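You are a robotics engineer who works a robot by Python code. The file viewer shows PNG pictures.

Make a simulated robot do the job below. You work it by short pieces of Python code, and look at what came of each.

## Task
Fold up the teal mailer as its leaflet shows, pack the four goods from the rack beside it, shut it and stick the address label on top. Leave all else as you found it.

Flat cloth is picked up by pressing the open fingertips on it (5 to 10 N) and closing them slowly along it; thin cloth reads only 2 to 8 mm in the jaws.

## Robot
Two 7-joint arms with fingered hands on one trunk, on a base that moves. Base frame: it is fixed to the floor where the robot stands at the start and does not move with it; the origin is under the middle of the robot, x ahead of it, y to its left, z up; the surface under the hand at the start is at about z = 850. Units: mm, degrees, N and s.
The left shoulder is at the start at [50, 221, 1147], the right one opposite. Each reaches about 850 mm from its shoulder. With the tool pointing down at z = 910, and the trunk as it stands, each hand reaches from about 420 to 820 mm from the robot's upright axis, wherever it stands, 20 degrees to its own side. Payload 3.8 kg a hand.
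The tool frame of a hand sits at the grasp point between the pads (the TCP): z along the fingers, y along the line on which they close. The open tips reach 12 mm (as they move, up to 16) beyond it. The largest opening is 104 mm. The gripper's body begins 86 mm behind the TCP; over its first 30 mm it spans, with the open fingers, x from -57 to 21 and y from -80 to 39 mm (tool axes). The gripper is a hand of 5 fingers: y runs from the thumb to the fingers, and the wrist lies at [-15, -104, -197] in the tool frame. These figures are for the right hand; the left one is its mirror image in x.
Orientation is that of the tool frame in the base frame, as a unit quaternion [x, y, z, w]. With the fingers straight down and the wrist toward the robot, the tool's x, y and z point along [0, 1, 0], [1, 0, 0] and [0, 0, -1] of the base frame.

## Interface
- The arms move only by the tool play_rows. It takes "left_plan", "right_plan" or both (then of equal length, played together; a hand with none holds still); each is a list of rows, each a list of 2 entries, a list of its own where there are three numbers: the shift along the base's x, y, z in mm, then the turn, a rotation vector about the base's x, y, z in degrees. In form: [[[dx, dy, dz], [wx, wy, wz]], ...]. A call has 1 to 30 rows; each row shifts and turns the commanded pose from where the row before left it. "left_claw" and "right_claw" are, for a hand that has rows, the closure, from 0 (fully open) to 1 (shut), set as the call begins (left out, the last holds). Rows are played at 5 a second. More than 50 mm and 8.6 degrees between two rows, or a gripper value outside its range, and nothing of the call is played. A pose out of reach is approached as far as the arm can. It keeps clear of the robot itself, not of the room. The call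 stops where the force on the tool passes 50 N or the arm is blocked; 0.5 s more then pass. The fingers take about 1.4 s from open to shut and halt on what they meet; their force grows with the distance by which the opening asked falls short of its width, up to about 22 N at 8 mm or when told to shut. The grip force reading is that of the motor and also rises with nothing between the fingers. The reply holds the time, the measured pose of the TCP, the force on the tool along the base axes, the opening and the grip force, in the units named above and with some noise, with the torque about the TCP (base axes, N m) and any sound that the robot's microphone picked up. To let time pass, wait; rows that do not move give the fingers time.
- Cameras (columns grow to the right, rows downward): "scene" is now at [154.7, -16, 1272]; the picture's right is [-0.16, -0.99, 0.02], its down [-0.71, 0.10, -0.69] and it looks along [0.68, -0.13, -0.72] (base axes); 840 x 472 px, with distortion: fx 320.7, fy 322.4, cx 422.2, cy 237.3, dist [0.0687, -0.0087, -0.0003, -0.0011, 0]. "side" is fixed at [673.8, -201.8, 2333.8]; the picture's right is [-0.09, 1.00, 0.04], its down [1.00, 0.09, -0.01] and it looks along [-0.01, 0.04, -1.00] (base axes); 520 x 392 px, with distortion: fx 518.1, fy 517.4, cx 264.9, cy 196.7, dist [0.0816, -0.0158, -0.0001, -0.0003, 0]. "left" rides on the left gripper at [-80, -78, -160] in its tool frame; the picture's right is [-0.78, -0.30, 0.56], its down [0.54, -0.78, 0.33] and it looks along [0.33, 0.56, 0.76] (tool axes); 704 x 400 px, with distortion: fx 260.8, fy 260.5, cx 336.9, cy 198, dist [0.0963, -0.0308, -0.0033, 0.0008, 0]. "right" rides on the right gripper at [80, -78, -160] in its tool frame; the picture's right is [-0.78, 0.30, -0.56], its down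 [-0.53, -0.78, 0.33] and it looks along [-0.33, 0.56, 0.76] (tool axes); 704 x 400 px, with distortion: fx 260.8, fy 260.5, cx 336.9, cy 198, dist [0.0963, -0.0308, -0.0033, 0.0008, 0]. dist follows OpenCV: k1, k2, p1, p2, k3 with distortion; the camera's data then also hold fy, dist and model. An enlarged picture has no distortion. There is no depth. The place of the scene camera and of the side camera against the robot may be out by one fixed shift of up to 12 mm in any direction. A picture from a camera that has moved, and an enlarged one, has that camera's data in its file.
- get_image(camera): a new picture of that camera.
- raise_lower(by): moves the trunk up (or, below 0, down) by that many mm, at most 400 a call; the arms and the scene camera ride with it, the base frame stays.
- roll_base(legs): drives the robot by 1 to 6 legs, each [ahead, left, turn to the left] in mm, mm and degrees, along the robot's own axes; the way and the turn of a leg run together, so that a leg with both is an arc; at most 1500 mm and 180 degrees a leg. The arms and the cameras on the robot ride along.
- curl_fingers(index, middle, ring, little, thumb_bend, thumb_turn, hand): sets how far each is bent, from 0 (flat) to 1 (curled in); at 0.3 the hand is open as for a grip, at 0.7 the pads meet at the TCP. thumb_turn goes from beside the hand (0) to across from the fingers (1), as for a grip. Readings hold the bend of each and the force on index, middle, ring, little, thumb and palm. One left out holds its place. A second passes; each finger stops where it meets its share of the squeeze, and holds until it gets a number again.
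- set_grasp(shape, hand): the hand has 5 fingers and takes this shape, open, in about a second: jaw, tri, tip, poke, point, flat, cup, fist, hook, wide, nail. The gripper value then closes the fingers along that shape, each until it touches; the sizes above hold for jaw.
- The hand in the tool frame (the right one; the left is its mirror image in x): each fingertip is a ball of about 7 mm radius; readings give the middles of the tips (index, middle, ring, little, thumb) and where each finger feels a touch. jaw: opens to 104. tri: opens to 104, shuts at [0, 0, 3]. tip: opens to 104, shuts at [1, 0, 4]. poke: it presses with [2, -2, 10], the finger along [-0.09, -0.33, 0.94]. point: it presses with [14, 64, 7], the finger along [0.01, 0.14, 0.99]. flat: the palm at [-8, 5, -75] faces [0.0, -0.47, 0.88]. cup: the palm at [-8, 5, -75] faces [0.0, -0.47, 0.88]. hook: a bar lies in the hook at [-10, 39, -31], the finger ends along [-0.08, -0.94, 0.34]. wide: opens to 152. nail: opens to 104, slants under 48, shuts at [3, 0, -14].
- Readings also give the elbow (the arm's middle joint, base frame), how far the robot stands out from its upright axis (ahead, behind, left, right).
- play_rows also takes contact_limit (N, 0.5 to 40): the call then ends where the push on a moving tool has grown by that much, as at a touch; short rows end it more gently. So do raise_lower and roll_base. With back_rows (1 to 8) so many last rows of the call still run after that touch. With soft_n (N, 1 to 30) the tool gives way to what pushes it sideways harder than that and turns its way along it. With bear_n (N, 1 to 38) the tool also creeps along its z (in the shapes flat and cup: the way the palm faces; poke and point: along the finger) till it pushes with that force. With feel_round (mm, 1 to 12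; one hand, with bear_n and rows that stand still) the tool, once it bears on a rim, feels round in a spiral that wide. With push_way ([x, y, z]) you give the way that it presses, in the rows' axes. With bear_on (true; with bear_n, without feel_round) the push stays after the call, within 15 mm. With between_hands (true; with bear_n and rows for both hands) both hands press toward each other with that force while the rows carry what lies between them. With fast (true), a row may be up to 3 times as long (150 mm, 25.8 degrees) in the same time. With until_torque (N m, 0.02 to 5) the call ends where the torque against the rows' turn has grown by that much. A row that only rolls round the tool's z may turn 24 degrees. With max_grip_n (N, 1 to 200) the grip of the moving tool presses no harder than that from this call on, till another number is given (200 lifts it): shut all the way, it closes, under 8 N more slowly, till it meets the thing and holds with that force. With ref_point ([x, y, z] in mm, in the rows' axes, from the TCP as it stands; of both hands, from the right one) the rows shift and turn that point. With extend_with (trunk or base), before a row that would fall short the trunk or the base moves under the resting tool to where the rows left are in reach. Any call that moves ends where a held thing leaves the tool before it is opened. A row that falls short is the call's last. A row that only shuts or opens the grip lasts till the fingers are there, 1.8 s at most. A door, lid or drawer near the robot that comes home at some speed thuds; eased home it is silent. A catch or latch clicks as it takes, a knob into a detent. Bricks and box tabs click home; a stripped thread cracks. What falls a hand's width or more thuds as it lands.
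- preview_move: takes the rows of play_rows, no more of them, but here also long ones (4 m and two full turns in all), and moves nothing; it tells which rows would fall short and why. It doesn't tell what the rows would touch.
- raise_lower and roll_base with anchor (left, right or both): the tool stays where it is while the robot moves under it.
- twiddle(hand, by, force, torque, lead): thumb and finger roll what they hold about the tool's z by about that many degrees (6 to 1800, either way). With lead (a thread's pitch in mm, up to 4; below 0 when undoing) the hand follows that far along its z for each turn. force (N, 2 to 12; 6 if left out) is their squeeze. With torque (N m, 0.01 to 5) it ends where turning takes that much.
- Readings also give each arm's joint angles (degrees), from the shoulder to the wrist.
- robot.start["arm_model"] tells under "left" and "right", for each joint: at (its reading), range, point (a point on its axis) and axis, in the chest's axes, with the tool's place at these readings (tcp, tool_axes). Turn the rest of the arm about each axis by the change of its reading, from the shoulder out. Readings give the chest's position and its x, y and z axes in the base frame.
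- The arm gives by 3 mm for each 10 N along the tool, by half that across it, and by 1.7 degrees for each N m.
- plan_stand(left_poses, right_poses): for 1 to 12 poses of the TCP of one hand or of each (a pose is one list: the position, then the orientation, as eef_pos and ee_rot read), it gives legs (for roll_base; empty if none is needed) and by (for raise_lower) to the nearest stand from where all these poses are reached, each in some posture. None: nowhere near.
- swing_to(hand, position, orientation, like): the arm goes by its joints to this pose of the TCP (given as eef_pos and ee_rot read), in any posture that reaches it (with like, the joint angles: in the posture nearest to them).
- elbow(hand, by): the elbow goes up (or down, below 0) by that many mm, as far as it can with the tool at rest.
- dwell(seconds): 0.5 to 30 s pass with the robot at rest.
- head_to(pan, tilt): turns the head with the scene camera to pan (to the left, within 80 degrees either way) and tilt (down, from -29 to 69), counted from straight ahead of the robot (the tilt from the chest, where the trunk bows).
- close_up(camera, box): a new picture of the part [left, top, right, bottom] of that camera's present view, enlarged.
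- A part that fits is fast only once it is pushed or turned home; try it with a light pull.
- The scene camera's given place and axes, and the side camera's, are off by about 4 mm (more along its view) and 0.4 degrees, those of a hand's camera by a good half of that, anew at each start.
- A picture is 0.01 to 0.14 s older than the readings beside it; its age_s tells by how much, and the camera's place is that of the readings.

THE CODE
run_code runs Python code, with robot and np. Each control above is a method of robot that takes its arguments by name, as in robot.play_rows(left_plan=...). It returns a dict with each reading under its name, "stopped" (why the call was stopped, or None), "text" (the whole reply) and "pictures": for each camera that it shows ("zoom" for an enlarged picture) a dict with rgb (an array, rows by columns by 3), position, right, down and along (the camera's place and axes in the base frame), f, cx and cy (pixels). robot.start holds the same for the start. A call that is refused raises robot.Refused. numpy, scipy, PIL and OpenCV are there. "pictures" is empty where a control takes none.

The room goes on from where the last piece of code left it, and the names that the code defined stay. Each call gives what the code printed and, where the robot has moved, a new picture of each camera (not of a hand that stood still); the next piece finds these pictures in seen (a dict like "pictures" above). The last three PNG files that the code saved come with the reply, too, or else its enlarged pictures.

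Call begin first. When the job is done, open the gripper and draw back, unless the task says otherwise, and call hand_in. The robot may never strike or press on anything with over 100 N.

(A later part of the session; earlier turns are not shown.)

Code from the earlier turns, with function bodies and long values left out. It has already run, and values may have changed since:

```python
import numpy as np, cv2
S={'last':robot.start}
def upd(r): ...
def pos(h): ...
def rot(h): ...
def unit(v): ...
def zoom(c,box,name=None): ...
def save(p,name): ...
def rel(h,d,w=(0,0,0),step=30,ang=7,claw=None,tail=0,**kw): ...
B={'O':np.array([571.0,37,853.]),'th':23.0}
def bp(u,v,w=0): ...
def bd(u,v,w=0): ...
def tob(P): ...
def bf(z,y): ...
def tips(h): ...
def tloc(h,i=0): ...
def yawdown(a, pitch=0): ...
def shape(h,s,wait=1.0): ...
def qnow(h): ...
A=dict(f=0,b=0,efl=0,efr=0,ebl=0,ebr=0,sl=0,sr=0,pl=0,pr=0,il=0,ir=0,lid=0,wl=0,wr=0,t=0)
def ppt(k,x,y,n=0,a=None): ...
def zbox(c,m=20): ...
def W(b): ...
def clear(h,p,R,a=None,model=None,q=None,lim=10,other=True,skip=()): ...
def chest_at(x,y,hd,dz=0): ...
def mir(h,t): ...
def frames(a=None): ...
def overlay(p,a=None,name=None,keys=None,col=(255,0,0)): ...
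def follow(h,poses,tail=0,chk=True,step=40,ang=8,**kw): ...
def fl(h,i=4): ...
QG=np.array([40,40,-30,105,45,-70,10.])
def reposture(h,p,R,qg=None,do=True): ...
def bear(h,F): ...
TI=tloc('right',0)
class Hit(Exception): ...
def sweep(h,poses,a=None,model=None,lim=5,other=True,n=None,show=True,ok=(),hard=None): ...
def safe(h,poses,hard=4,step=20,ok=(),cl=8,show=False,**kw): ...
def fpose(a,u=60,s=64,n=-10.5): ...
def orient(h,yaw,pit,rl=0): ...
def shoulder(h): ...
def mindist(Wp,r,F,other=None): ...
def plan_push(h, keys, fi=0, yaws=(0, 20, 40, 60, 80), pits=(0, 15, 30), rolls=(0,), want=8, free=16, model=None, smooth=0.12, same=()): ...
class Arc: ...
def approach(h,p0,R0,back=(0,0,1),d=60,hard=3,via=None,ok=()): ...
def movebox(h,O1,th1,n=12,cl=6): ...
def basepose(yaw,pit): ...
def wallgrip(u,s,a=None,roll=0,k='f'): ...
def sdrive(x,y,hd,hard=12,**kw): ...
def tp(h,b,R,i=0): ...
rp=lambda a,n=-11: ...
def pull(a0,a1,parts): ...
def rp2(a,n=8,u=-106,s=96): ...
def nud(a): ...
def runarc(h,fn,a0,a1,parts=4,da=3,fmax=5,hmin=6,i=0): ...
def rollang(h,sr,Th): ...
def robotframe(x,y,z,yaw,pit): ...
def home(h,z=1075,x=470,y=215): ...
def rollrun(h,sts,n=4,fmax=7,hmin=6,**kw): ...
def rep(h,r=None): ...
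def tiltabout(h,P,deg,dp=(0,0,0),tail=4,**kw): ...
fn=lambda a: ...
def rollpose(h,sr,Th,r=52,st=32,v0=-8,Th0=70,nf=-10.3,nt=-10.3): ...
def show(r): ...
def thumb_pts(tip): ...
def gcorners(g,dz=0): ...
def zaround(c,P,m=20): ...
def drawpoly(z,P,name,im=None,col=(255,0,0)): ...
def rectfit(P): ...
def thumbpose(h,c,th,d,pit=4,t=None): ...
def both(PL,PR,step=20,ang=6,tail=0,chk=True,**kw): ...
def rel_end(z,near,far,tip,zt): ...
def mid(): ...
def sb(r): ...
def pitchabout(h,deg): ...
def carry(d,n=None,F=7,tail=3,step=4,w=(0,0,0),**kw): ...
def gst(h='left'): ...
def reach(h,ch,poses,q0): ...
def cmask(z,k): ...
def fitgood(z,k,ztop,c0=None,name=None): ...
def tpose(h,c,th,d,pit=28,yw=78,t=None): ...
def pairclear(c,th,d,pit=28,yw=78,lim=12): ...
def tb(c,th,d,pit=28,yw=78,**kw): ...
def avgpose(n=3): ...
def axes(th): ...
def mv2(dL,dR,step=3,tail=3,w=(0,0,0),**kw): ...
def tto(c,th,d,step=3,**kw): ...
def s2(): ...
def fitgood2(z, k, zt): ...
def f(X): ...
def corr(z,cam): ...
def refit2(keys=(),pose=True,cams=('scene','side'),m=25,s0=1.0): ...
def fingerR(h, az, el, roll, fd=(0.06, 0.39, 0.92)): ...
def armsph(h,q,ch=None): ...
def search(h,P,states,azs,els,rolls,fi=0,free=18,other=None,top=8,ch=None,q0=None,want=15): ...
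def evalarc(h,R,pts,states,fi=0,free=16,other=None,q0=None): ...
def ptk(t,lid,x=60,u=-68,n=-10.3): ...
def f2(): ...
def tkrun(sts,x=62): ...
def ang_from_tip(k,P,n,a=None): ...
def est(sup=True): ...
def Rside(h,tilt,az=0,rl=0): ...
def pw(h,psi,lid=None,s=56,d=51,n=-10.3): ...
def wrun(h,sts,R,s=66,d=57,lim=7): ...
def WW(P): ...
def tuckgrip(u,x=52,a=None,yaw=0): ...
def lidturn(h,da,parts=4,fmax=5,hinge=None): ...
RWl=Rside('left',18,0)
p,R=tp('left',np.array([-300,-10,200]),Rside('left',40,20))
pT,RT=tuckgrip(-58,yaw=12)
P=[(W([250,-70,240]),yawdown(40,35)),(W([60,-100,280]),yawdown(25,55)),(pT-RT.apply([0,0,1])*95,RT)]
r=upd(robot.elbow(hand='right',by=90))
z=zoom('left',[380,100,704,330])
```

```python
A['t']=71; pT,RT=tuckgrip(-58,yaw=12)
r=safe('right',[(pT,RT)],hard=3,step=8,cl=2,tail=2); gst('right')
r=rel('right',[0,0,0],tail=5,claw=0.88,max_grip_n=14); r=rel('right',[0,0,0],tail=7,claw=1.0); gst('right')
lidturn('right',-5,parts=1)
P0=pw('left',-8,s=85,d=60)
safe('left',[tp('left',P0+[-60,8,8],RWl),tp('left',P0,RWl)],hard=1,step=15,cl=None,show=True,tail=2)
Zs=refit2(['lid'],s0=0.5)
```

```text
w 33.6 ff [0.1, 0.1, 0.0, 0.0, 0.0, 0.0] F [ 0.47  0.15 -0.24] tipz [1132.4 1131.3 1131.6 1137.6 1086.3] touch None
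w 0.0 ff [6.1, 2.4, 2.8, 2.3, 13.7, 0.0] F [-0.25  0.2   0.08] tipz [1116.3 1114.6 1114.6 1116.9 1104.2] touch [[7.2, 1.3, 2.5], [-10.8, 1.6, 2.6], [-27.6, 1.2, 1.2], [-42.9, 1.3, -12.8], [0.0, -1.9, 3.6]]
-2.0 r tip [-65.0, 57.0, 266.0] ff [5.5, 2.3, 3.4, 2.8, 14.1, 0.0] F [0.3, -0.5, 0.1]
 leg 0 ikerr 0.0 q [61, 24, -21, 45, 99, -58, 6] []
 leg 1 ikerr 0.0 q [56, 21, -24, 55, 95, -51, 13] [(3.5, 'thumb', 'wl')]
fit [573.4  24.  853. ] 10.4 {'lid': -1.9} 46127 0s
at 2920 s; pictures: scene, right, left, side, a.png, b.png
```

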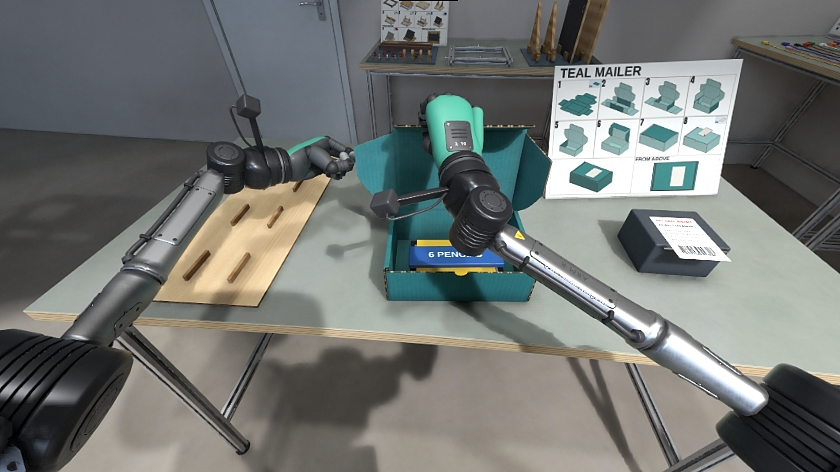

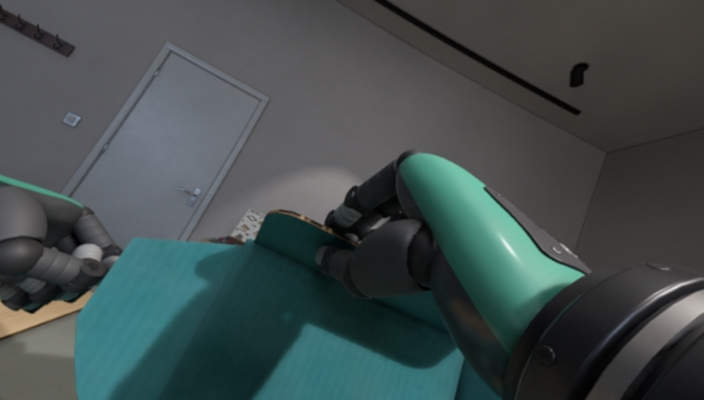

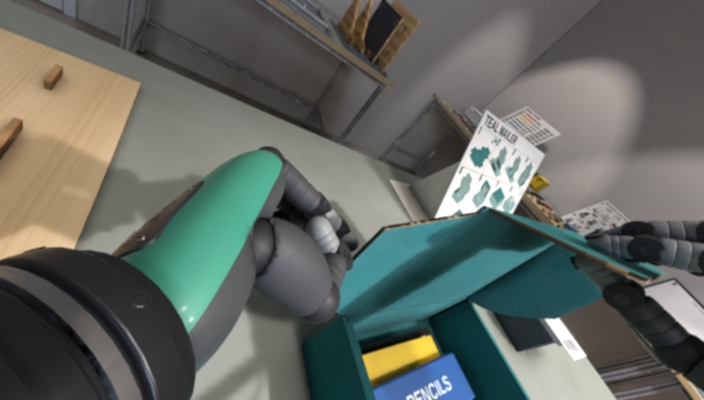

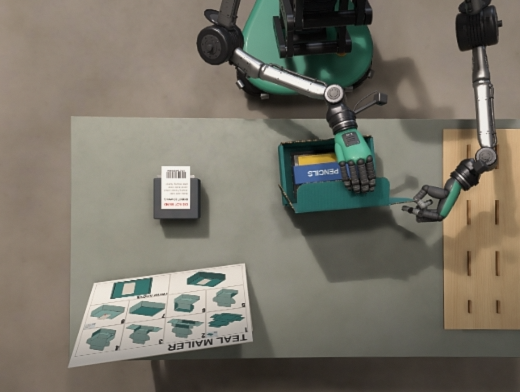

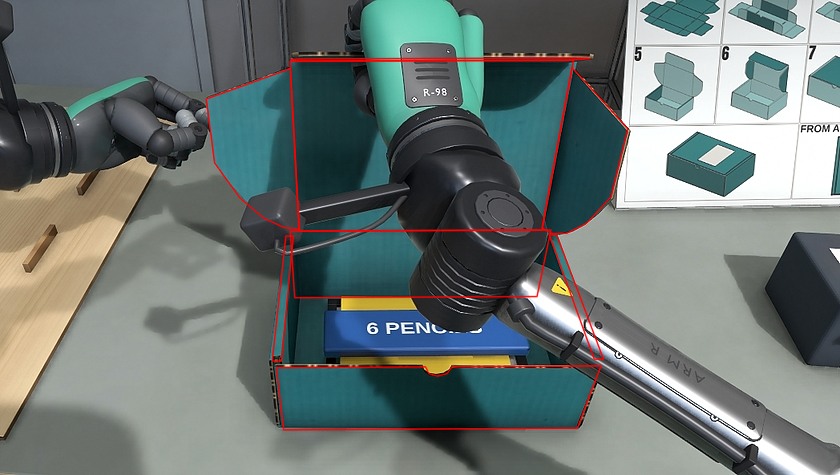

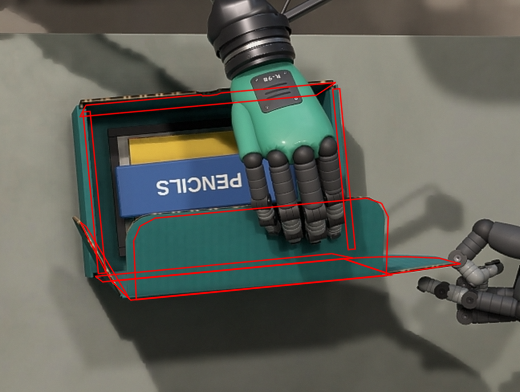

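```python
wrun('left',[(6,-2),(18,-2),(31,-2),(45,-2)],RWl,s=85,d=61,lim=5)
A['wl']=38
Zs=refit2(['lid','wl'],s0=0.6); print(ang_from_tip('wl',tob(tips('left')[0]),-10.0))
```

```text
6 -2    l tip [-177.0, 102.0, 163.0] ff [0.5, 0.1, 0.0, 0.0, 0.0, 0.0] F [0.3, 0.4, 0.1] | r tip [-62.0, 59.0, 266.0] ff [5.6, 1.9, 3.1, 2.5, 13.3, 0.0] F [1.0, -0.8, 0.3]
18 -2    l tip [-176.0, 85.0, 167.0] ff [1.5, 0.0, 0.1, 0.0, 0.0, 0.0] F [0.1, 1.9, -0.6] | r tip [-62.0, 59.0, 266.0] ff [5.6, 2.1, 3.3, 2.6, 13.7, 0.0] F [0.5, -2.0, 0.8]
31 -2    l tip [-172.0, 71.0, 167.0] ff [2.3, 0.0, 0.0, 0.0, 0.0, 0.0] F [-1.1, 1.9, 1.5] | r tip [-62.0, 59.0, 266.0] ff [5.5, 2.2, 3.3, 2.4, 13.8, 0.0] F [0.8, -1.5, 0.2]
45 -2    l tip [-164.0, 61.0, 167.0] ff [1.6, 0.0, 0.1, 0.0, 0.0, 0.0] F [-1.0, 1.9, 0.6] | r tip [-62.0, 59.0, 266.0] ff [5.5, 2.2, 3.3, 2.4, 13.7, 0.0] F [0.9, -1.6, 0.4]
fit [573.1  24.  853. ] 10.4 {'lid': -1.9, 'wl': 42.9} 47395 0s
(43.51028914257154, np.float64(84.44157778670092), np.float64(58.80250104577774))
at 2928 s; pictures: scene, left, side, a.png, b.png
```

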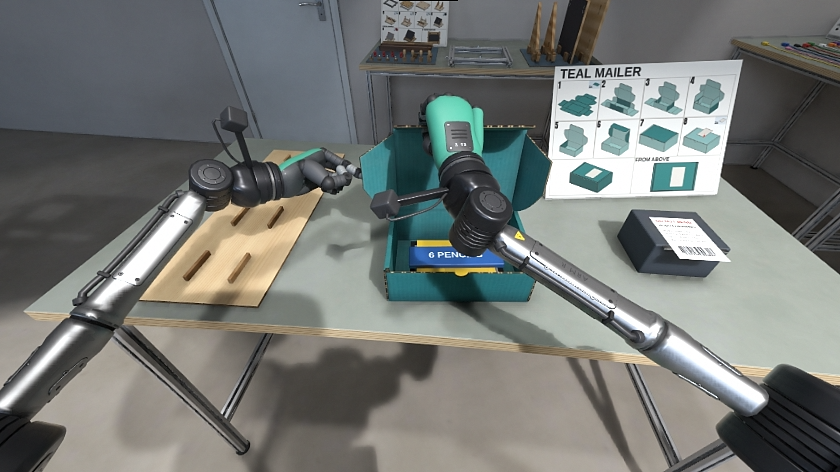

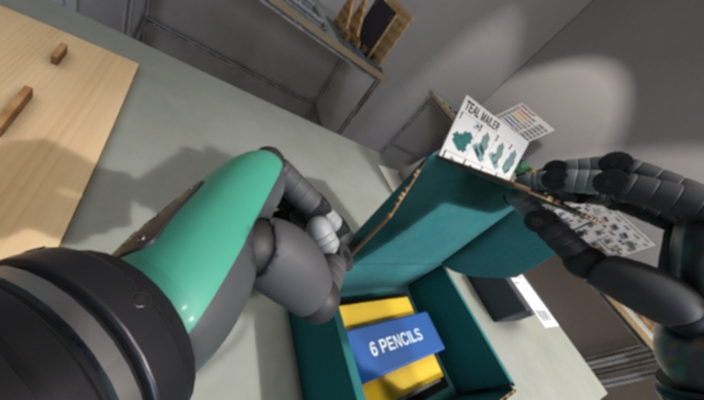

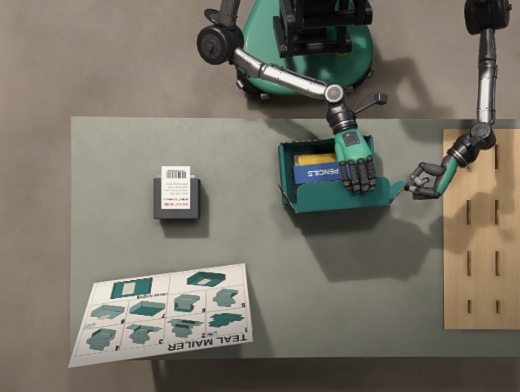

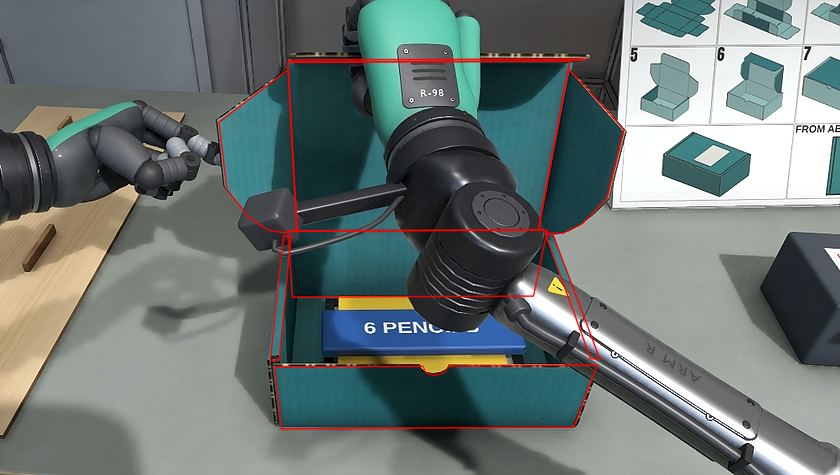

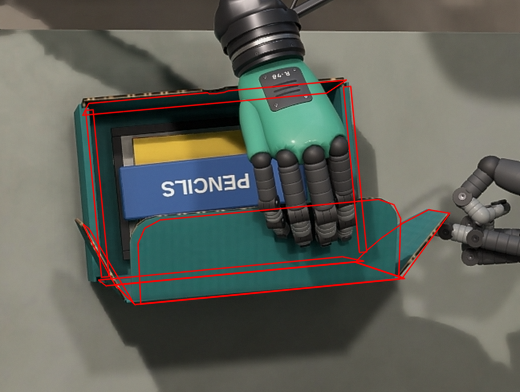

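```python
sweep('left',[tp('left',pw('left',a,-2,85,61),RWl) for a in (70,100)],a={'wl':112},lim=20,hard=4)
wrun('left',[(58,-2),(71,-2),(84,-2),(97,-2)],RWl,s=85,d=60,lim=4)
A['wl']=95; z=corr(zbox('side',25),'side'); overlay(z,name='c.png',keys=['wl','wr','lid'])
follow('left',[tp('left',pw('left',a,-2,85,61),RWl) for a in (85,70,55)]+[tp('left',pw('left',52,-2,85,61)+[-12,8,0],RWl)],step=8)
A['wl']=68
lidturn('right',-4,parts=1)
r=rel('right',[0,0,0],tail=6,claw=0.72); gst('right')
p,R=pos('right'),rot('right'); zt=R.apply([0,0,1])
safe('right',[(p-zt*55,R)],hard=2,step=12,cl=None,show=True)
Zs=refit2(['lid','wl','wr'],s0=0.5)
```

```text
leg 0 ikerr 0.0 q [41, 32, -26, 85, 90, -44, 31] []
 leg 1 ikerr 0.0 q [41, 30, -28, 88, 85, -41, 37] [(12.7, 'index', 'wl')]
58 -2    l tip [-152.0, 48.0, 168.0] ff [1.8, 0.0, 0.0, 0.0, 0.0, 0.0] F [-1.3, 1.7, -0.3] | r tip [-62.0, 60.0, 266.0] ff [5.6, 2.2, 3.3, 2.5, 13.6, 0.0] F [1.0, -1.0, 0.8]
71 -2    l tip [-147.0, 41.0, 170.0] ff [1.7, 0.0, 0.0, 0.0, 0.0, 0.0] F [-1.6, 1.5, -0.4] | r tip [-62.0, 60.0, 266.0] ff [5.3, 1.7, 3.5, 2.6, 13.3, 0.1] F [1.1, -1.1, 0.6]
84 -2    l tip [-130.0, 34.0, 171.0] ff [1.5, 0.1, 0.0, 0.0, 0.0, 0.0] F [-1.5, 0.2, -1.0] | r tip [-62.0, 60.0, 266.0] ff [4.3, 1.8, 2.1, 5.1, 13.5, 0.0] F [1.0, -0.8, -0.0]
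97 -2    l tip [-117.0, 41.0, 170.0] ff [1.8, 0.1, 0.0, 0.0, 0.0, 0.0] F [-1.8, -0.2, -0.4] | r tip [-62.0, 60.0, 266.0] ff [4.3, 1.7, 1.3, 4.7, 12.8, 0.0] F [1.7, 0.2, -0.1]
-5.9 r tip [-63.0, 72.0, 268.0] ff [4.3, 1.9, 1.1, 5.9, 13.0, 0.1] F [0.8, -0.7, 0.6]
w 28.2 ff [0.1, 0.0, 0.1, 0.0, 0.0, 0.0] F [-0.06 -0.31 -0.03] tipz [1131.4 1131.8 1131.8 1138.2 1094.1] touch None
 leg 0 ikerr 0.0 q [52, 29, -53, 115, -27, -56, 73] []
fit [575.   22.1 853. ] 9.7 {'lid': 1.6, 'wl': 61.2, 'wr': 69.0} 49838 1s
at 2943 s; pictures: scene, right, left, side, c.png, a.png, b.png
```

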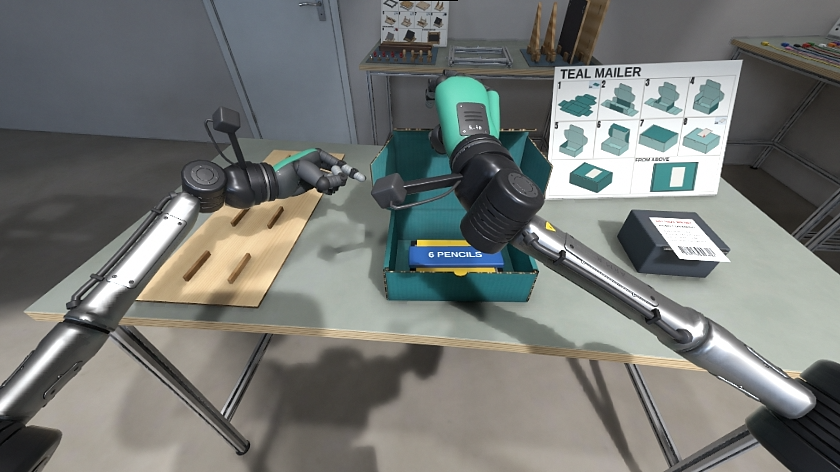

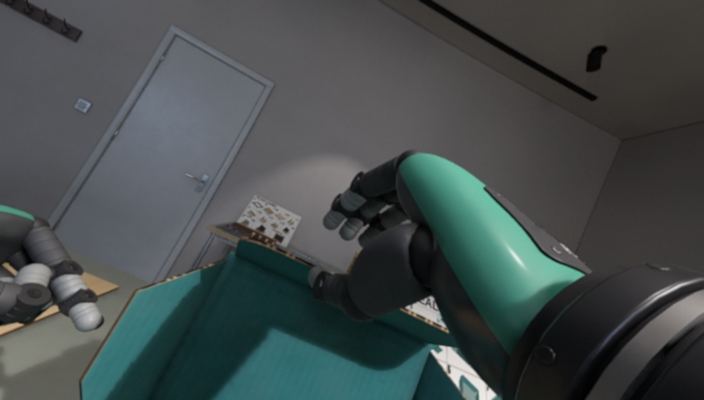

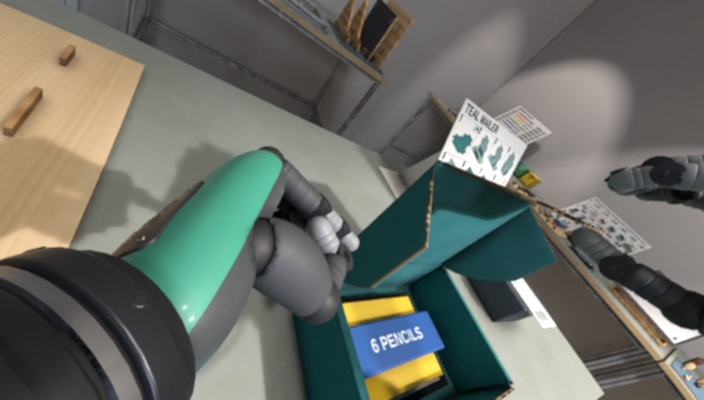

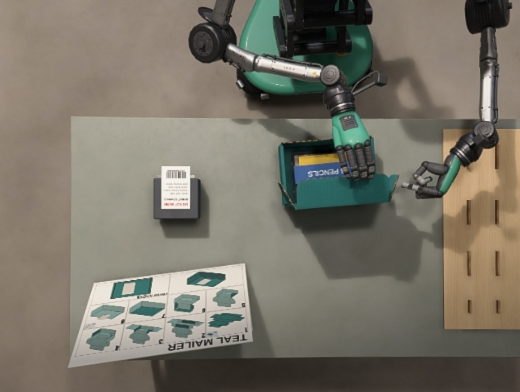

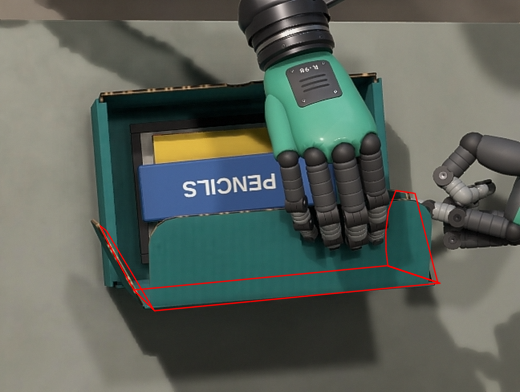

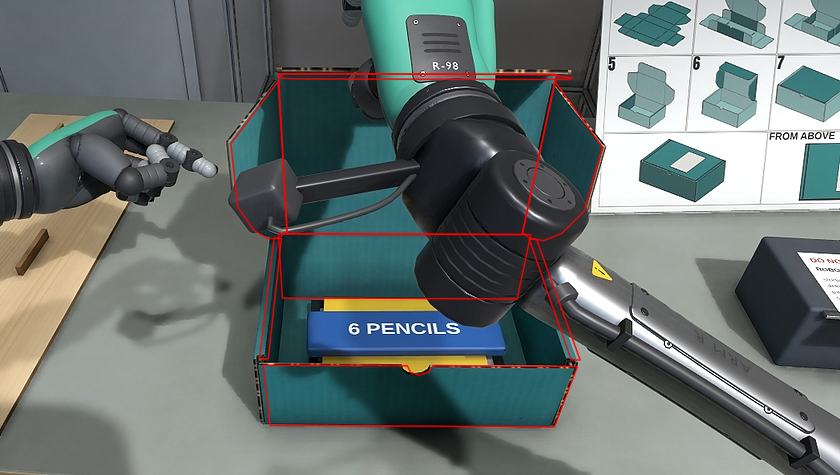

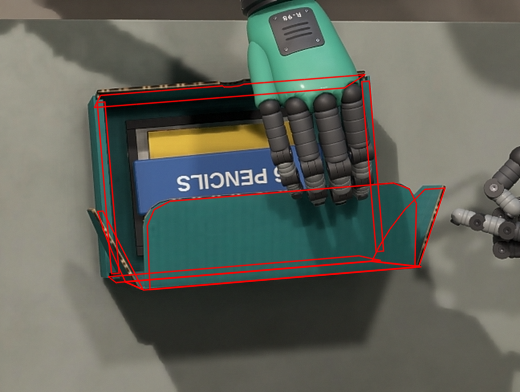

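```python
rel('left',bd(-35,0,0),step=15)
sdrive(-75,-65,10,hard=8)
safe('right',[(W([60,-85,275]),yawdown(25,55)),(W([250,-50,240]),yawdown(35,35))],hard=8,step=25,cl=None,show=True)
rel('right',[0,0,0],max_grip_n=200); shape('right','poke'); print(qnow('right').round())
p,R=tp('right',np.array([270,-20,200]),Rside('right',30,12)); reposture('right',p,R,qg=[35,35,-10,90,70,-60,30])
sdrive(-15,-80,10,hard=8)
Zs=refit2(['lid','wl','wr'],s0=0.5); print(qnow('right').round(),qnow('left').round())
```

```text
Traceback (most recent call last):
  File "code295", line 2, in <module>
    sdrive(-75,-65,10,hard=8)
    ~~~~~~^^^^^^^^^^^^^^^^^^^
Hit: [('right', np.float64(7.0))]
at 2944 s; pictures: scene, left, side
```

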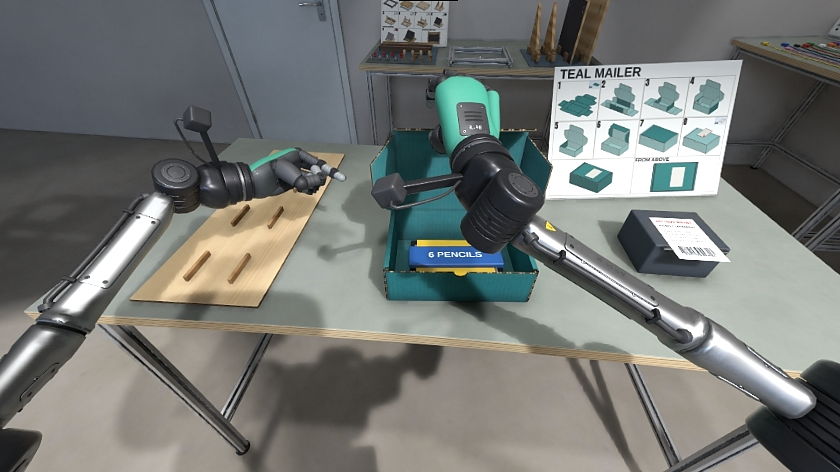

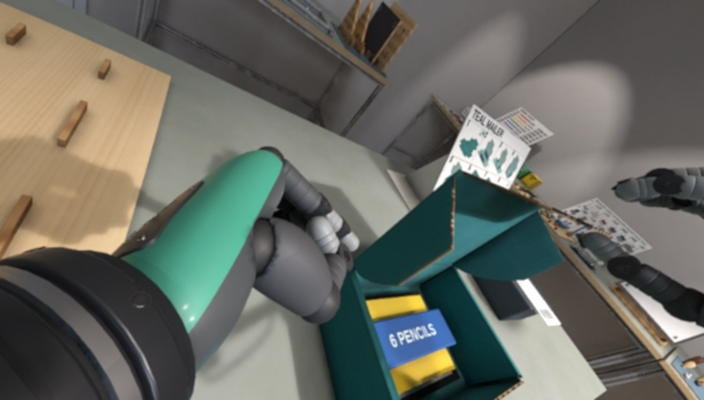

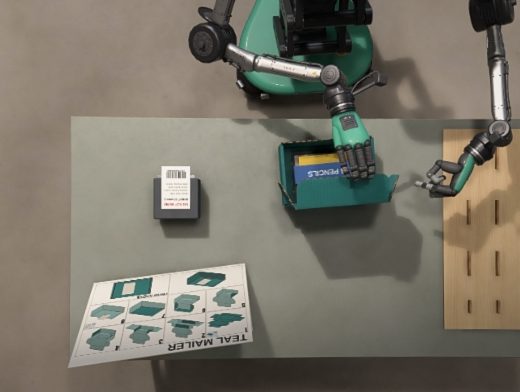

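```python
sdrive(-80,-25,10,hard=6)
safe('right',[(W([60,-85,275]),yawdown(25,55)),(W([250,-50,240]),yawdown(35,35))],hard=8,step=25,cl=None,show=True)
rel('right',[0,0,0],max_grip_n=200); shape('right','poke'); print(qnow('right').round())
p,R=tp('right',np.array([230,-30,200]),Rside('right',30,12)); reposture('right',p,R,qg=[35,35,-10,90,70,-60,30])
rel('left',bd(-50,-10,0),step=20)
sdrive(-15,-80,10,hard=8)
Zs=refit2(['lid','wl','wr'],s0=0.5); print(qnow('right').round(),qnow('left').round())
```

```text
base [-79.8, -25.0, 9.6] None stops so far: 1, the hardest at 53 N
 leg 0 ikerr 0.0 q [51, 64, -48, 126, 1, -30, 71] []
 leg 1 ikerr 0.0 q [75, 78, -66, 95, 125, -29, -41] []
[ 83.  79. -75.  95. 130. -28. -45.]
q [37, 39, 0, 83, 80, -64, 29] err 0.0 near []
swung [ 43.  58. -25.  83. 102. -47.  29.]
base [-9.7, -83.1, 9.9] None stops so far: 1, the hardest at 53 N
fit [575.1  23.5 853. ] 9.6 {'lid': 1.5, 'wl': 62.6, 'wr': 67.2} 37257 1s
[ 43.  58. -25.  83. 102. -46.  29.] [ 41.  35. -16.  74. 101. -56.  17.]
at 2957 s; pictures: scene, right, left, side, a.png, b.png
```

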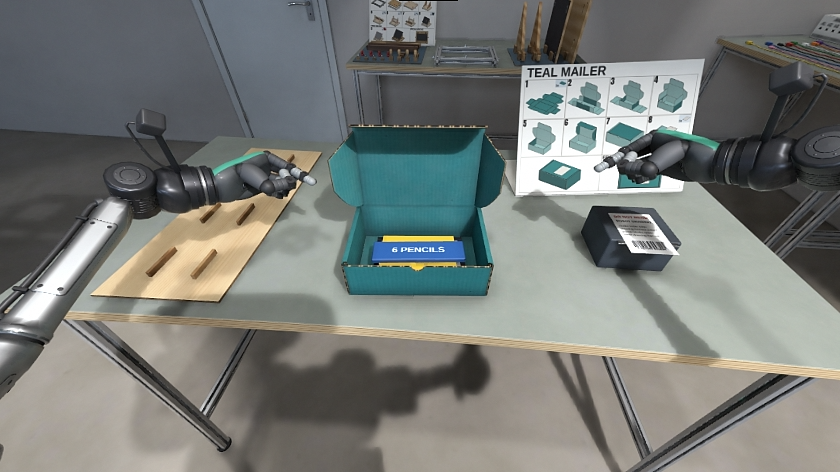

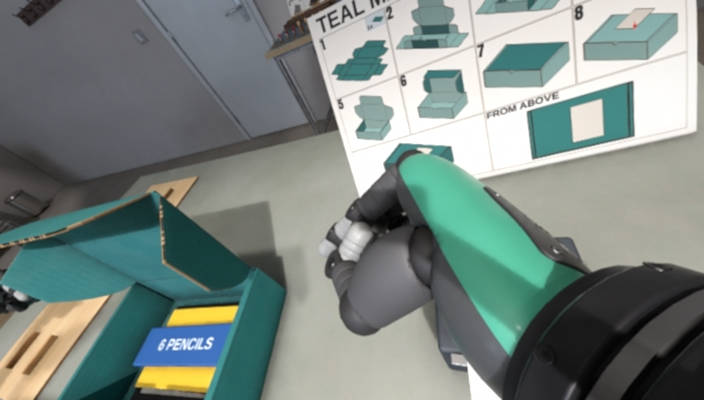

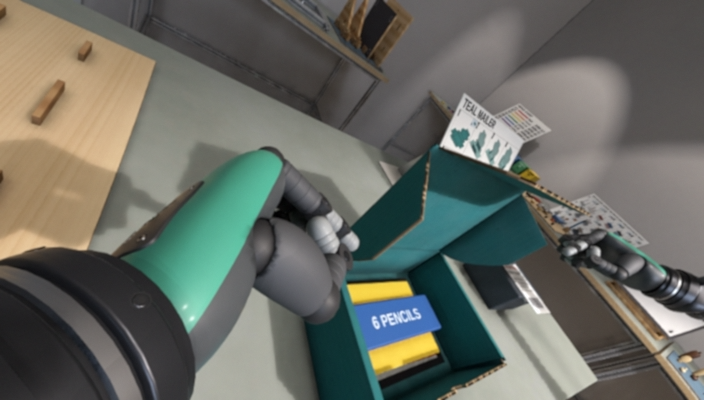

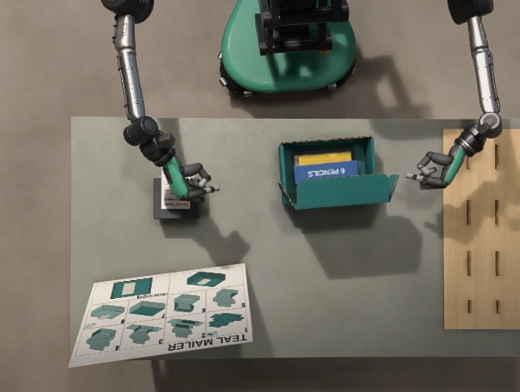

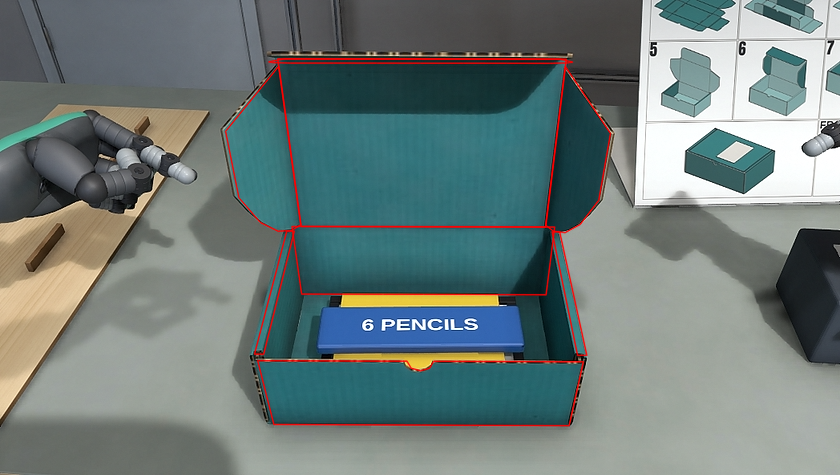

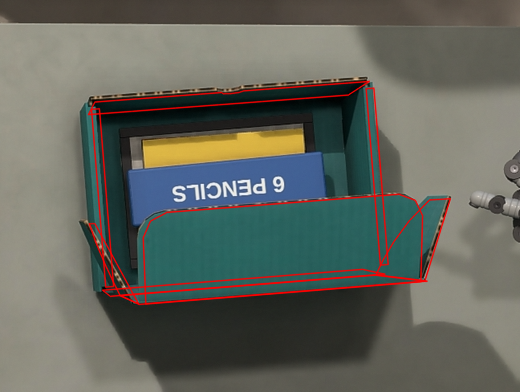

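```python
RW=Rside('right',18,0); RWl=Rside('left',18,0); SS,DD=106,49
TP={'left':np.array([-2.4,-0.8,3.6]),'right':np.array([2.4,-0.8,3.6])}
def wp(h,psi,lid,off=(0,0,0)):
    R=RW if h=='right' else RWl; sg=1 if h=='right' else -1
    return W(pw(h,psi,lid,SS,DD)+np.array(off)*[sg,1,1])-R.apply(TP[h]),R
PL=[wp('left',55,1.5,(30,0,0)),wp('left',55,1.5)]; PR=[wp('right',55,1.5,(30,0,0)),wp('right',55,1.5)]
sweep('left',PL,lim=12,hard=1); sweep('right',PR,lim=12,hard=1)
for h in ('left','right'): print(h,clear(h,*wp(h,99,55),{'lid':55,'wl':96,'wr':96},lim=25,other=False)[:5])
r=both(PL,PR,step=15,tail=2); f2()
def wboth(sts,lim=4,n=3):
    global WS
    for psi,lid in sts:
        T=[np.array(WS)+(np.array([psi,lid])-WS)*k for k in np.linspace(0,1,n+1)[1:]]
        r=both([wp('left',*t) for t in T],[wp('right',*t) for t in T],step=4,tail=3,contact_limit=lim); WS=np.array([psi,lid],float); print(psi,lid,end=''); f2()
        if r['stopped']: raise Hit('halt')
WS=np.array([55,1.5]); wboth([(70,1),(85,0.5),(99,0.5)])
A['wl']=A['wr']=95
Zs=refit2(['lid','wl','wr'],s0=0.5)
```

```text
leg 0 ikerr 0.0 q [49, 33, -18, 67, 100, -58, 17] []
 leg 1 ikerr 0.0 q [48, 31, -20, 70, 97, -54, 20] [(7.8, 'index', 'wl')]
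 leg 0 ikerr 0.0 q [50, 38, -28, 69, 108, -51, 17] []
 leg 1 ikerr 0.0 q [50, 37, -30, 72, 105, -47, 21] [(11.2, 'index', 'wr')]
left [(-1.3, 'index', 'wl'), (16.7, 'index', 'pl'), (19.6, 'index', 'il'), (21.0, 'index', 'sl'), (22.2, 'thumb', 'wl')]
right [(-1.9, 'index', 'wr'), (16.5, 'index', 'pr'), (19.5, 'index', 'ir'), (21.0, 'index', 'sr'), (22.2, 'thumb', 'wr')]
    l tip [-153.0, 53.0, 189.0] ff [0.0, 0.0, 0.0, 0.1, 0.0, 0.1] F [0.1, -0.2, -0.2] | r tip [149.0, 57.0, 189.0] ff [0.1, 0.0, 0.0, 0.1, 0.1, 0.0] F [0.0, 0.3, -0.0]
70 1    l tip [-141.0, 51.0, 186.0] ff [0.2, 0.0, 0.0, 0.1, 0.1, 0.0] F [-0.3, -0.2, -0.1] | r tip [140.0, 48.0, 188.0] ff [0.2, 0.1, 0.0, 0.0, 0.0, 0.1] F [0.3, 0.0, 0.1]
85 0.5    l tip [-128.0, 49.0, 188.0] ff [1.8, 0.1, 0.0, 0.1, 0.0, 0.0] F [-1.2, 0.1, 0.0] | r tip [129.0, 47.0, 189.0] ff [1.5, 0.0, 0.1, 0.0, 0.0, 0.0] F [1.6, -0.1, 0.2]
99 0.5    l tip [-119.0, 43.0, 190.0] ff [2.2, 0.0, 0.0, 0.0, 0.0, 0.0] F [-2.5, 0.2, -0.5] | r tip [117.0, 44.0, 186.0] ff [1.9, 0.1, 0.0, 0.1, 0.0, 0.0] F [2.1, -0.1, -0.7]
fit [575.4  23.8 853. ] 9.5 {'lid': 3.7, 'wl': 99.7, 'wr': 103.8} 33969 2s
at 2968 s; pictures: scene, right, left, side, a.png, b.png
```

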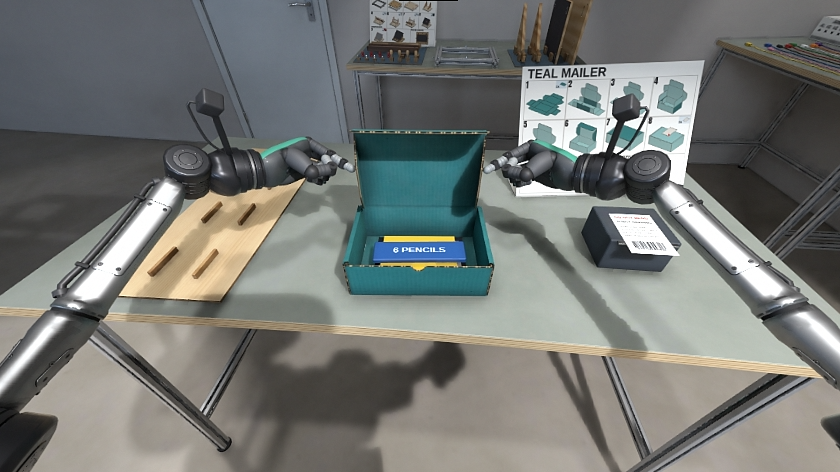

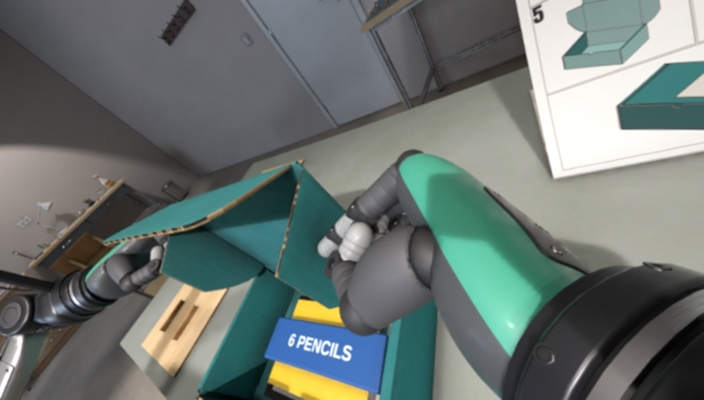

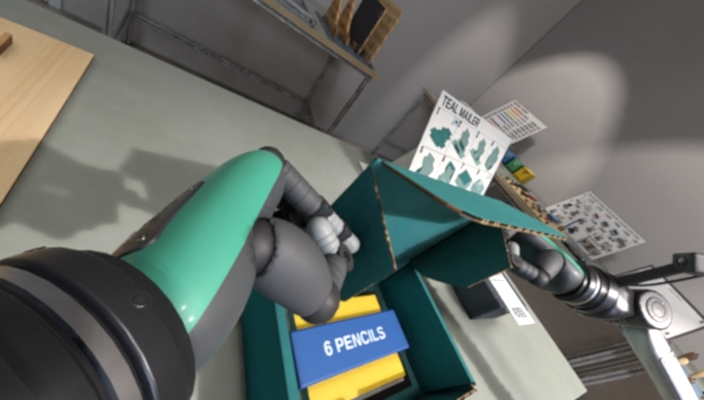

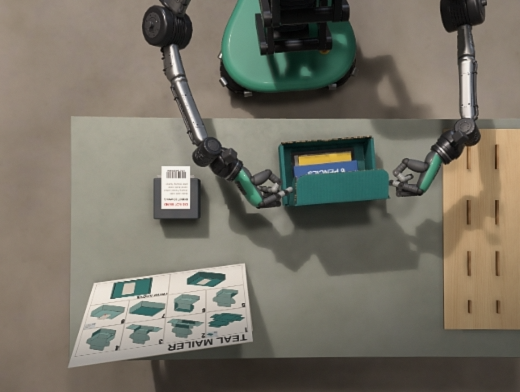

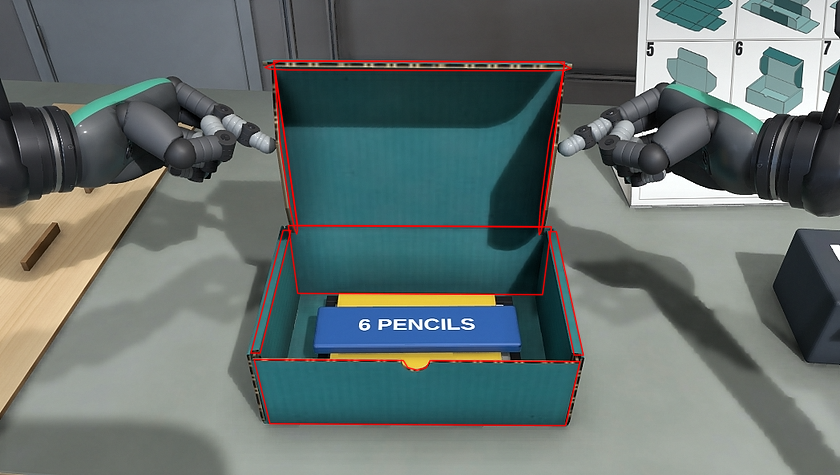

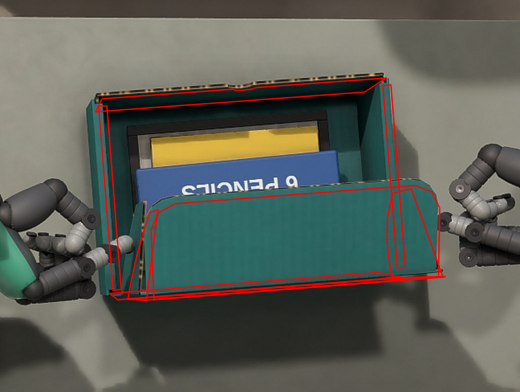

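```python
wboth([(99,8),(99,15),(99,22),(99,29)],lim=3,n=4)
A['lid']=30; A['wl']=A['wr']=97
Zs=refit2(['lid'],s0=0.5)
za=zaround('scene',WW([[95,30,60],[140,100,110]]),4); zb=zaround('scene',WW([[-95,30,60],[-140,100,110]]),4)
save(np.hstack([zb['rgb'][:,140:700],za['rgb'][:,140:700]]),'c.png')
```

```text
99 8    l tip [-118.0, 32.0, 181.0] ff [1.3, 0.1, 0.0, 0.0, 0.0, 0.1] F [-1.2, -0.2, 0.2] | r tip [117.0, 28.0, 182.0] ff [1.5, 0.1, 0.1, 0.0, 0.1, 0.0] F [1.0, 0.2, 0.6]
99 15    l tip [-117.0, 18.0, 173.0] ff [1.1, 0.0, 0.2, 0.1, 0.0, 0.0] F [-1.1, -0.0, 0.2] | r tip [118.0, 20.0, 172.0] ff [1.1, 0.1, 0.1, 0.1, 0.1, 0.1] F [0.9, 0.5, 0.0]
99 22    l tip [-117.0, 8.0, 165.0] ff [0.9, 0.1, 0.0, 0.1, 0.0, 0.1] F [-0.9, 0.1, -0.1] | r tip [117.0, 6.0, 165.0] ff [0.7, 0.0, 0.0, 0.1, 0.1, 0.0] F [0.5, 0.2, 0.4]
99 29    l tip [-117.0, -3.0, 152.0] ff [0.0, 0.0, 0.0, 0.0, 0.0, 0.1] F [-0.1, -0.3, 0.1] | r tip [117.0, -3.0, 154.0] ff [0.0, 0.1, 0.0, 0.0, 0.0, 0.1] F [0.2, 0.1, 0.2]
fit [575.4  24.1 853. ] 9.2 {'lid': 7.0} 49660 1s
at 2975 s; pictures: scene, right, left, side, a.png, b.png, c.png
```

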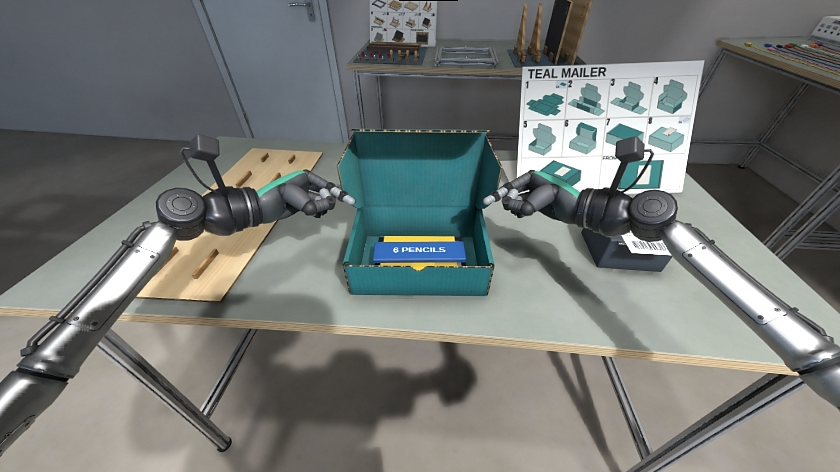

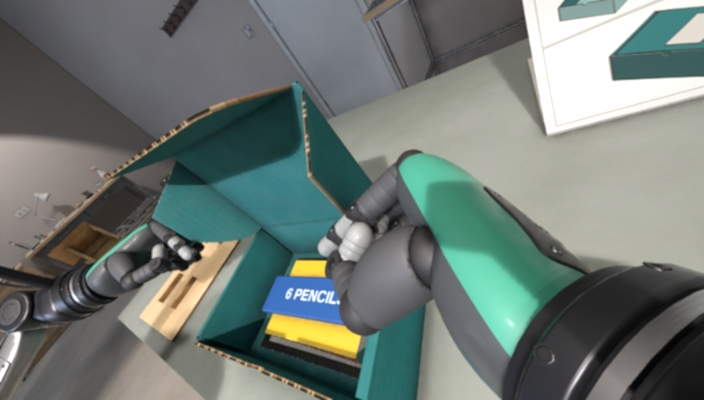

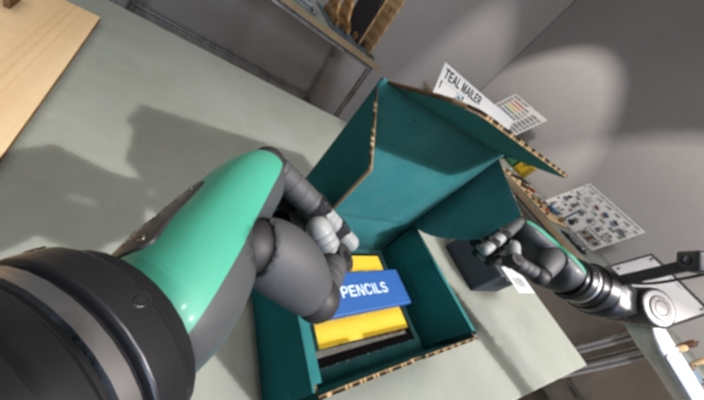

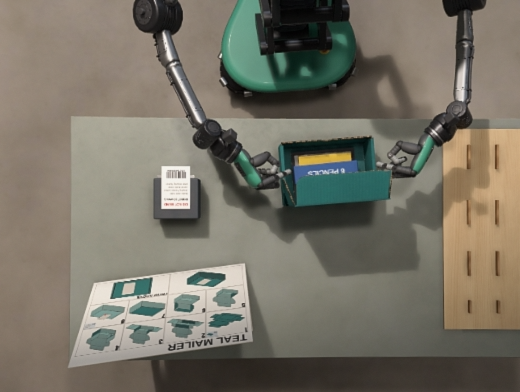

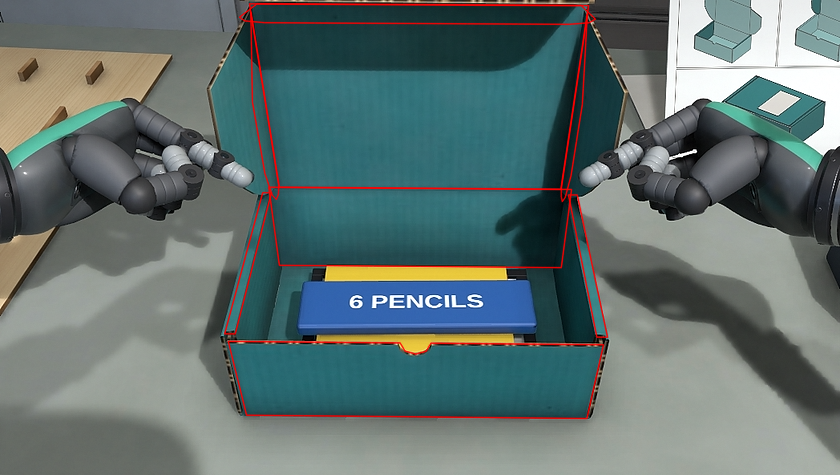

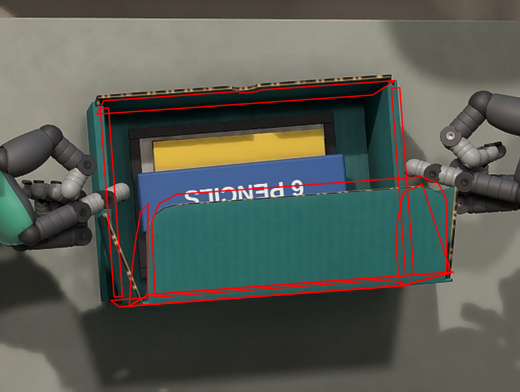

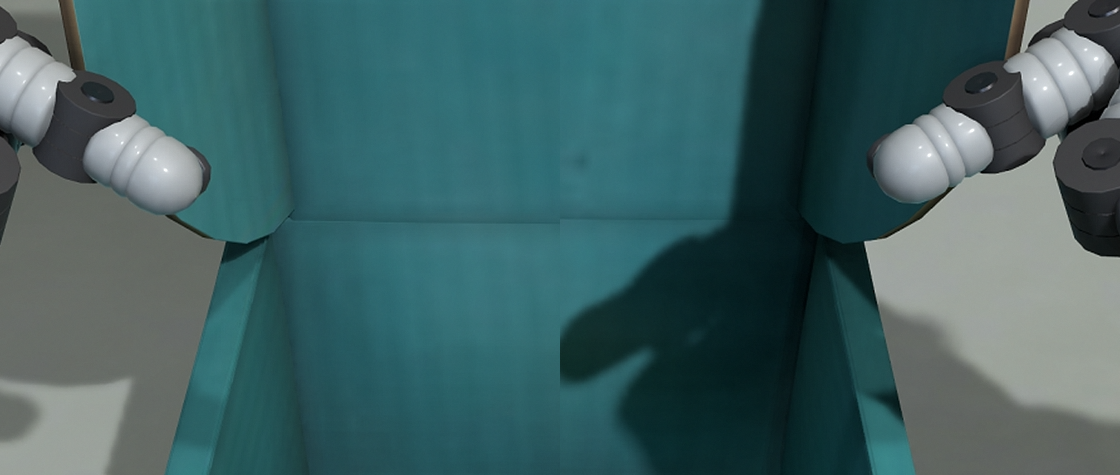

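```python
r=mv2(bd(-70,-5,20),bd(70,-5,20),step=15,tail=0)
A['lid']=3; A['wl']=A['wr']=68
for h in ('left','right'):
    shape(h,'tip'); rel(h,[0,0,0],tail=6,claw=0.57,max_grip_n=200); print(S['last'][h+'_fingertips'])
Zs=refit2(['lid','wl','wr'],s0=0.5)
src='''
def hookpose(h,psi,lid,s=110,d=45,back=0,out=0,tilt=15,follow_=0.7):
    sg=1 if h=='right' else -1; k='wr' if h=='right' else 'wl'; a={'lid':lid,k:psi}
    O,e1,e2,n=frames(a)['lid']; ea=sg*e1; eb=-n
    T=ppt(k,s,d,-10.3,a); tI,tT=TI[h],TT_[h]; L=np.hypot(*(tI-tT)[1:])
    db=(10.3+back)-(T-O)@eb; da=-np.sqrt(max(L**2-db**2,1))
    y=unit(da*ea+db*eb); z=unit(-ea+y*(y@ea)); z=np.cos(np.radians(tilt))*z-np.sin(np.radians(tilt))*e2
    R=bf(z,y)
    return W(T+out*ea)-R.apply(tT),R
'''
exec(src); open('lib42.py','w').write(src)
TI={h:tloc(h,0) for h in ('left','right')}; TT_={h:tloc(h,4) for h in ('left','right')}
for dist in (520,550):
    c=bp(0,-dist,0); ch=chest_at(c[0],c[1],B['th']); print(c.round())
    for h in ('left','right'):
        print(' ',h,reach(h,ch,[hookpose(h,97,3,back=3,out=45),hookpose(h,97,3),hookpose(h,97,25),hookpose(h,97,52)],QG))
for h in ('left','right'):
    for l in (3,25,52):
        p,R=hookpose(h,97,l); print(h,l,tob(p+R.apply(TI[h])).round(),tob(p+R.apply(mir(h,[-15,-104,-197]))).round(),clear(h,p,R,{'lid':l,'wl':97,'wr':97},lim=15,other=False)[:6])
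```

```text
[[0.6, 30.2, 4.3], [8.6, -4.0, -47.7], [25.4, -7.9, -55.8], [37.1, -8.1, -61.8], [0.2, -31.2, 3.1]]
[[0.0, 29.6, 4.2], [-8.6, -4.4, -46.8], [-24.6, -7.3, -55.7], [-36.4, -7.3, -62.3], [0.6, -30.5, 3.1]]
fit [575.4  23.4 853. ] 9.3 {'lid': 4.9, 'wl': 74.6, 'wr': 75.8} 33050 2s
[ 62. -61. 853.]
  left [(np.float64(0.0), 35, [45, 21, -1, 69, 91, -79, 14]), (np.float64(0.0), 31, [51, 16, -5, 61, 91, -84, 10]), (np.float64(0.0), 36, [37, 17, -1, 78, 95, -78, -8]), (np.float64(0.0), 35, [25, 13, 5, 87, 99, -78, -38])]
  right [(np.float64(0.0), 40, [40, 22, 0, 76, 90, -74, 18]), (np.float64(0.0), 34, [48, 17, -5, 65, 91, -81, 12]), (np.float64(0.0), 39, [35, 17, 0, 81, 95, -76, -7]), (np.float64(0.0), 34, [24, 11, 7, 87, 100, -77, -39])]
[ 33. -65. 853.]
  left [(np.float64(0.0), 34, [53, 19, -2, 57, 89, -80, 9]), (np.float64(0.0), 30, [59, 13, -4, 47, 88, -85, 4]), (np.float64(0.0), 35, [44, 15, -2, 68, 94, -79, -11]), (np.float64(0.0), 34, [31, 12, 4, 78, 98, -78, -41])]
  right [(np.float64(0.0), 40, [47, 20, -1, 65, 88, -75, 14]), (np.float64(0.0), 33, [56, 14, -4, 52, 88, -82, 7]), (np.float64(0.0), 38, [42, 15, -1, 71, 94, -77, -10]), (np.float64(0.0), 33, [30, 11, 6, 79, 99, -77, -41])]
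left 3 [-93.  98. 189.] [-328.   55.  228.] [(-0.2, 'thumb', 'wl'), (-0.1, 'index', 'lid'), (12.9, 'middle', 'wl'), (13.8, 'middle', 'lid')]
left 25 [-93.  56. 185.] [-328.    2.  205.] [(-0.2, 'thumb', 'wl'), (-0.1, 'index', 'lid'), (12.9, 'middle', 'wl'), (13.8, 'middle', 'lid')]
left 52 [-93.  12. 160.] [-328.  -46.  153.] [(-0.2, 'thumb', 'wl'), (-0.1, 'index', 'lid'), (12.9, 'middle', 'wl'), (13.8, 'middle', 'lid')]
right 3 [ 97.  98. 189.] [329.  43. 227.] [(-0.2, 'thumb', 'wr'), (-0.0, 'index', 'lid'), (13.0, 'index', 'wr'), (14.6, 'middle', 'wr')]
right 25 [ 97.  56. 185.] [329.  -9. 200.] [(-0.2, 'thumb', 'wr'), (-0.0, 'index', 'lid'), (13.0, 'index', 'wr'), (14.6, 'middle', 'wr')]
right 52 [ 97.  12. 160.] [329. -53. 143.] [(-0.2, 'thumb', 'wr'), (-0.0, 'index', 'lid'), (13.0, 'index', 'wr'), (14.6, 'middle', 'wr')]
at 2986 s; pictures: scene, right, left, side, a.png, b.png
```

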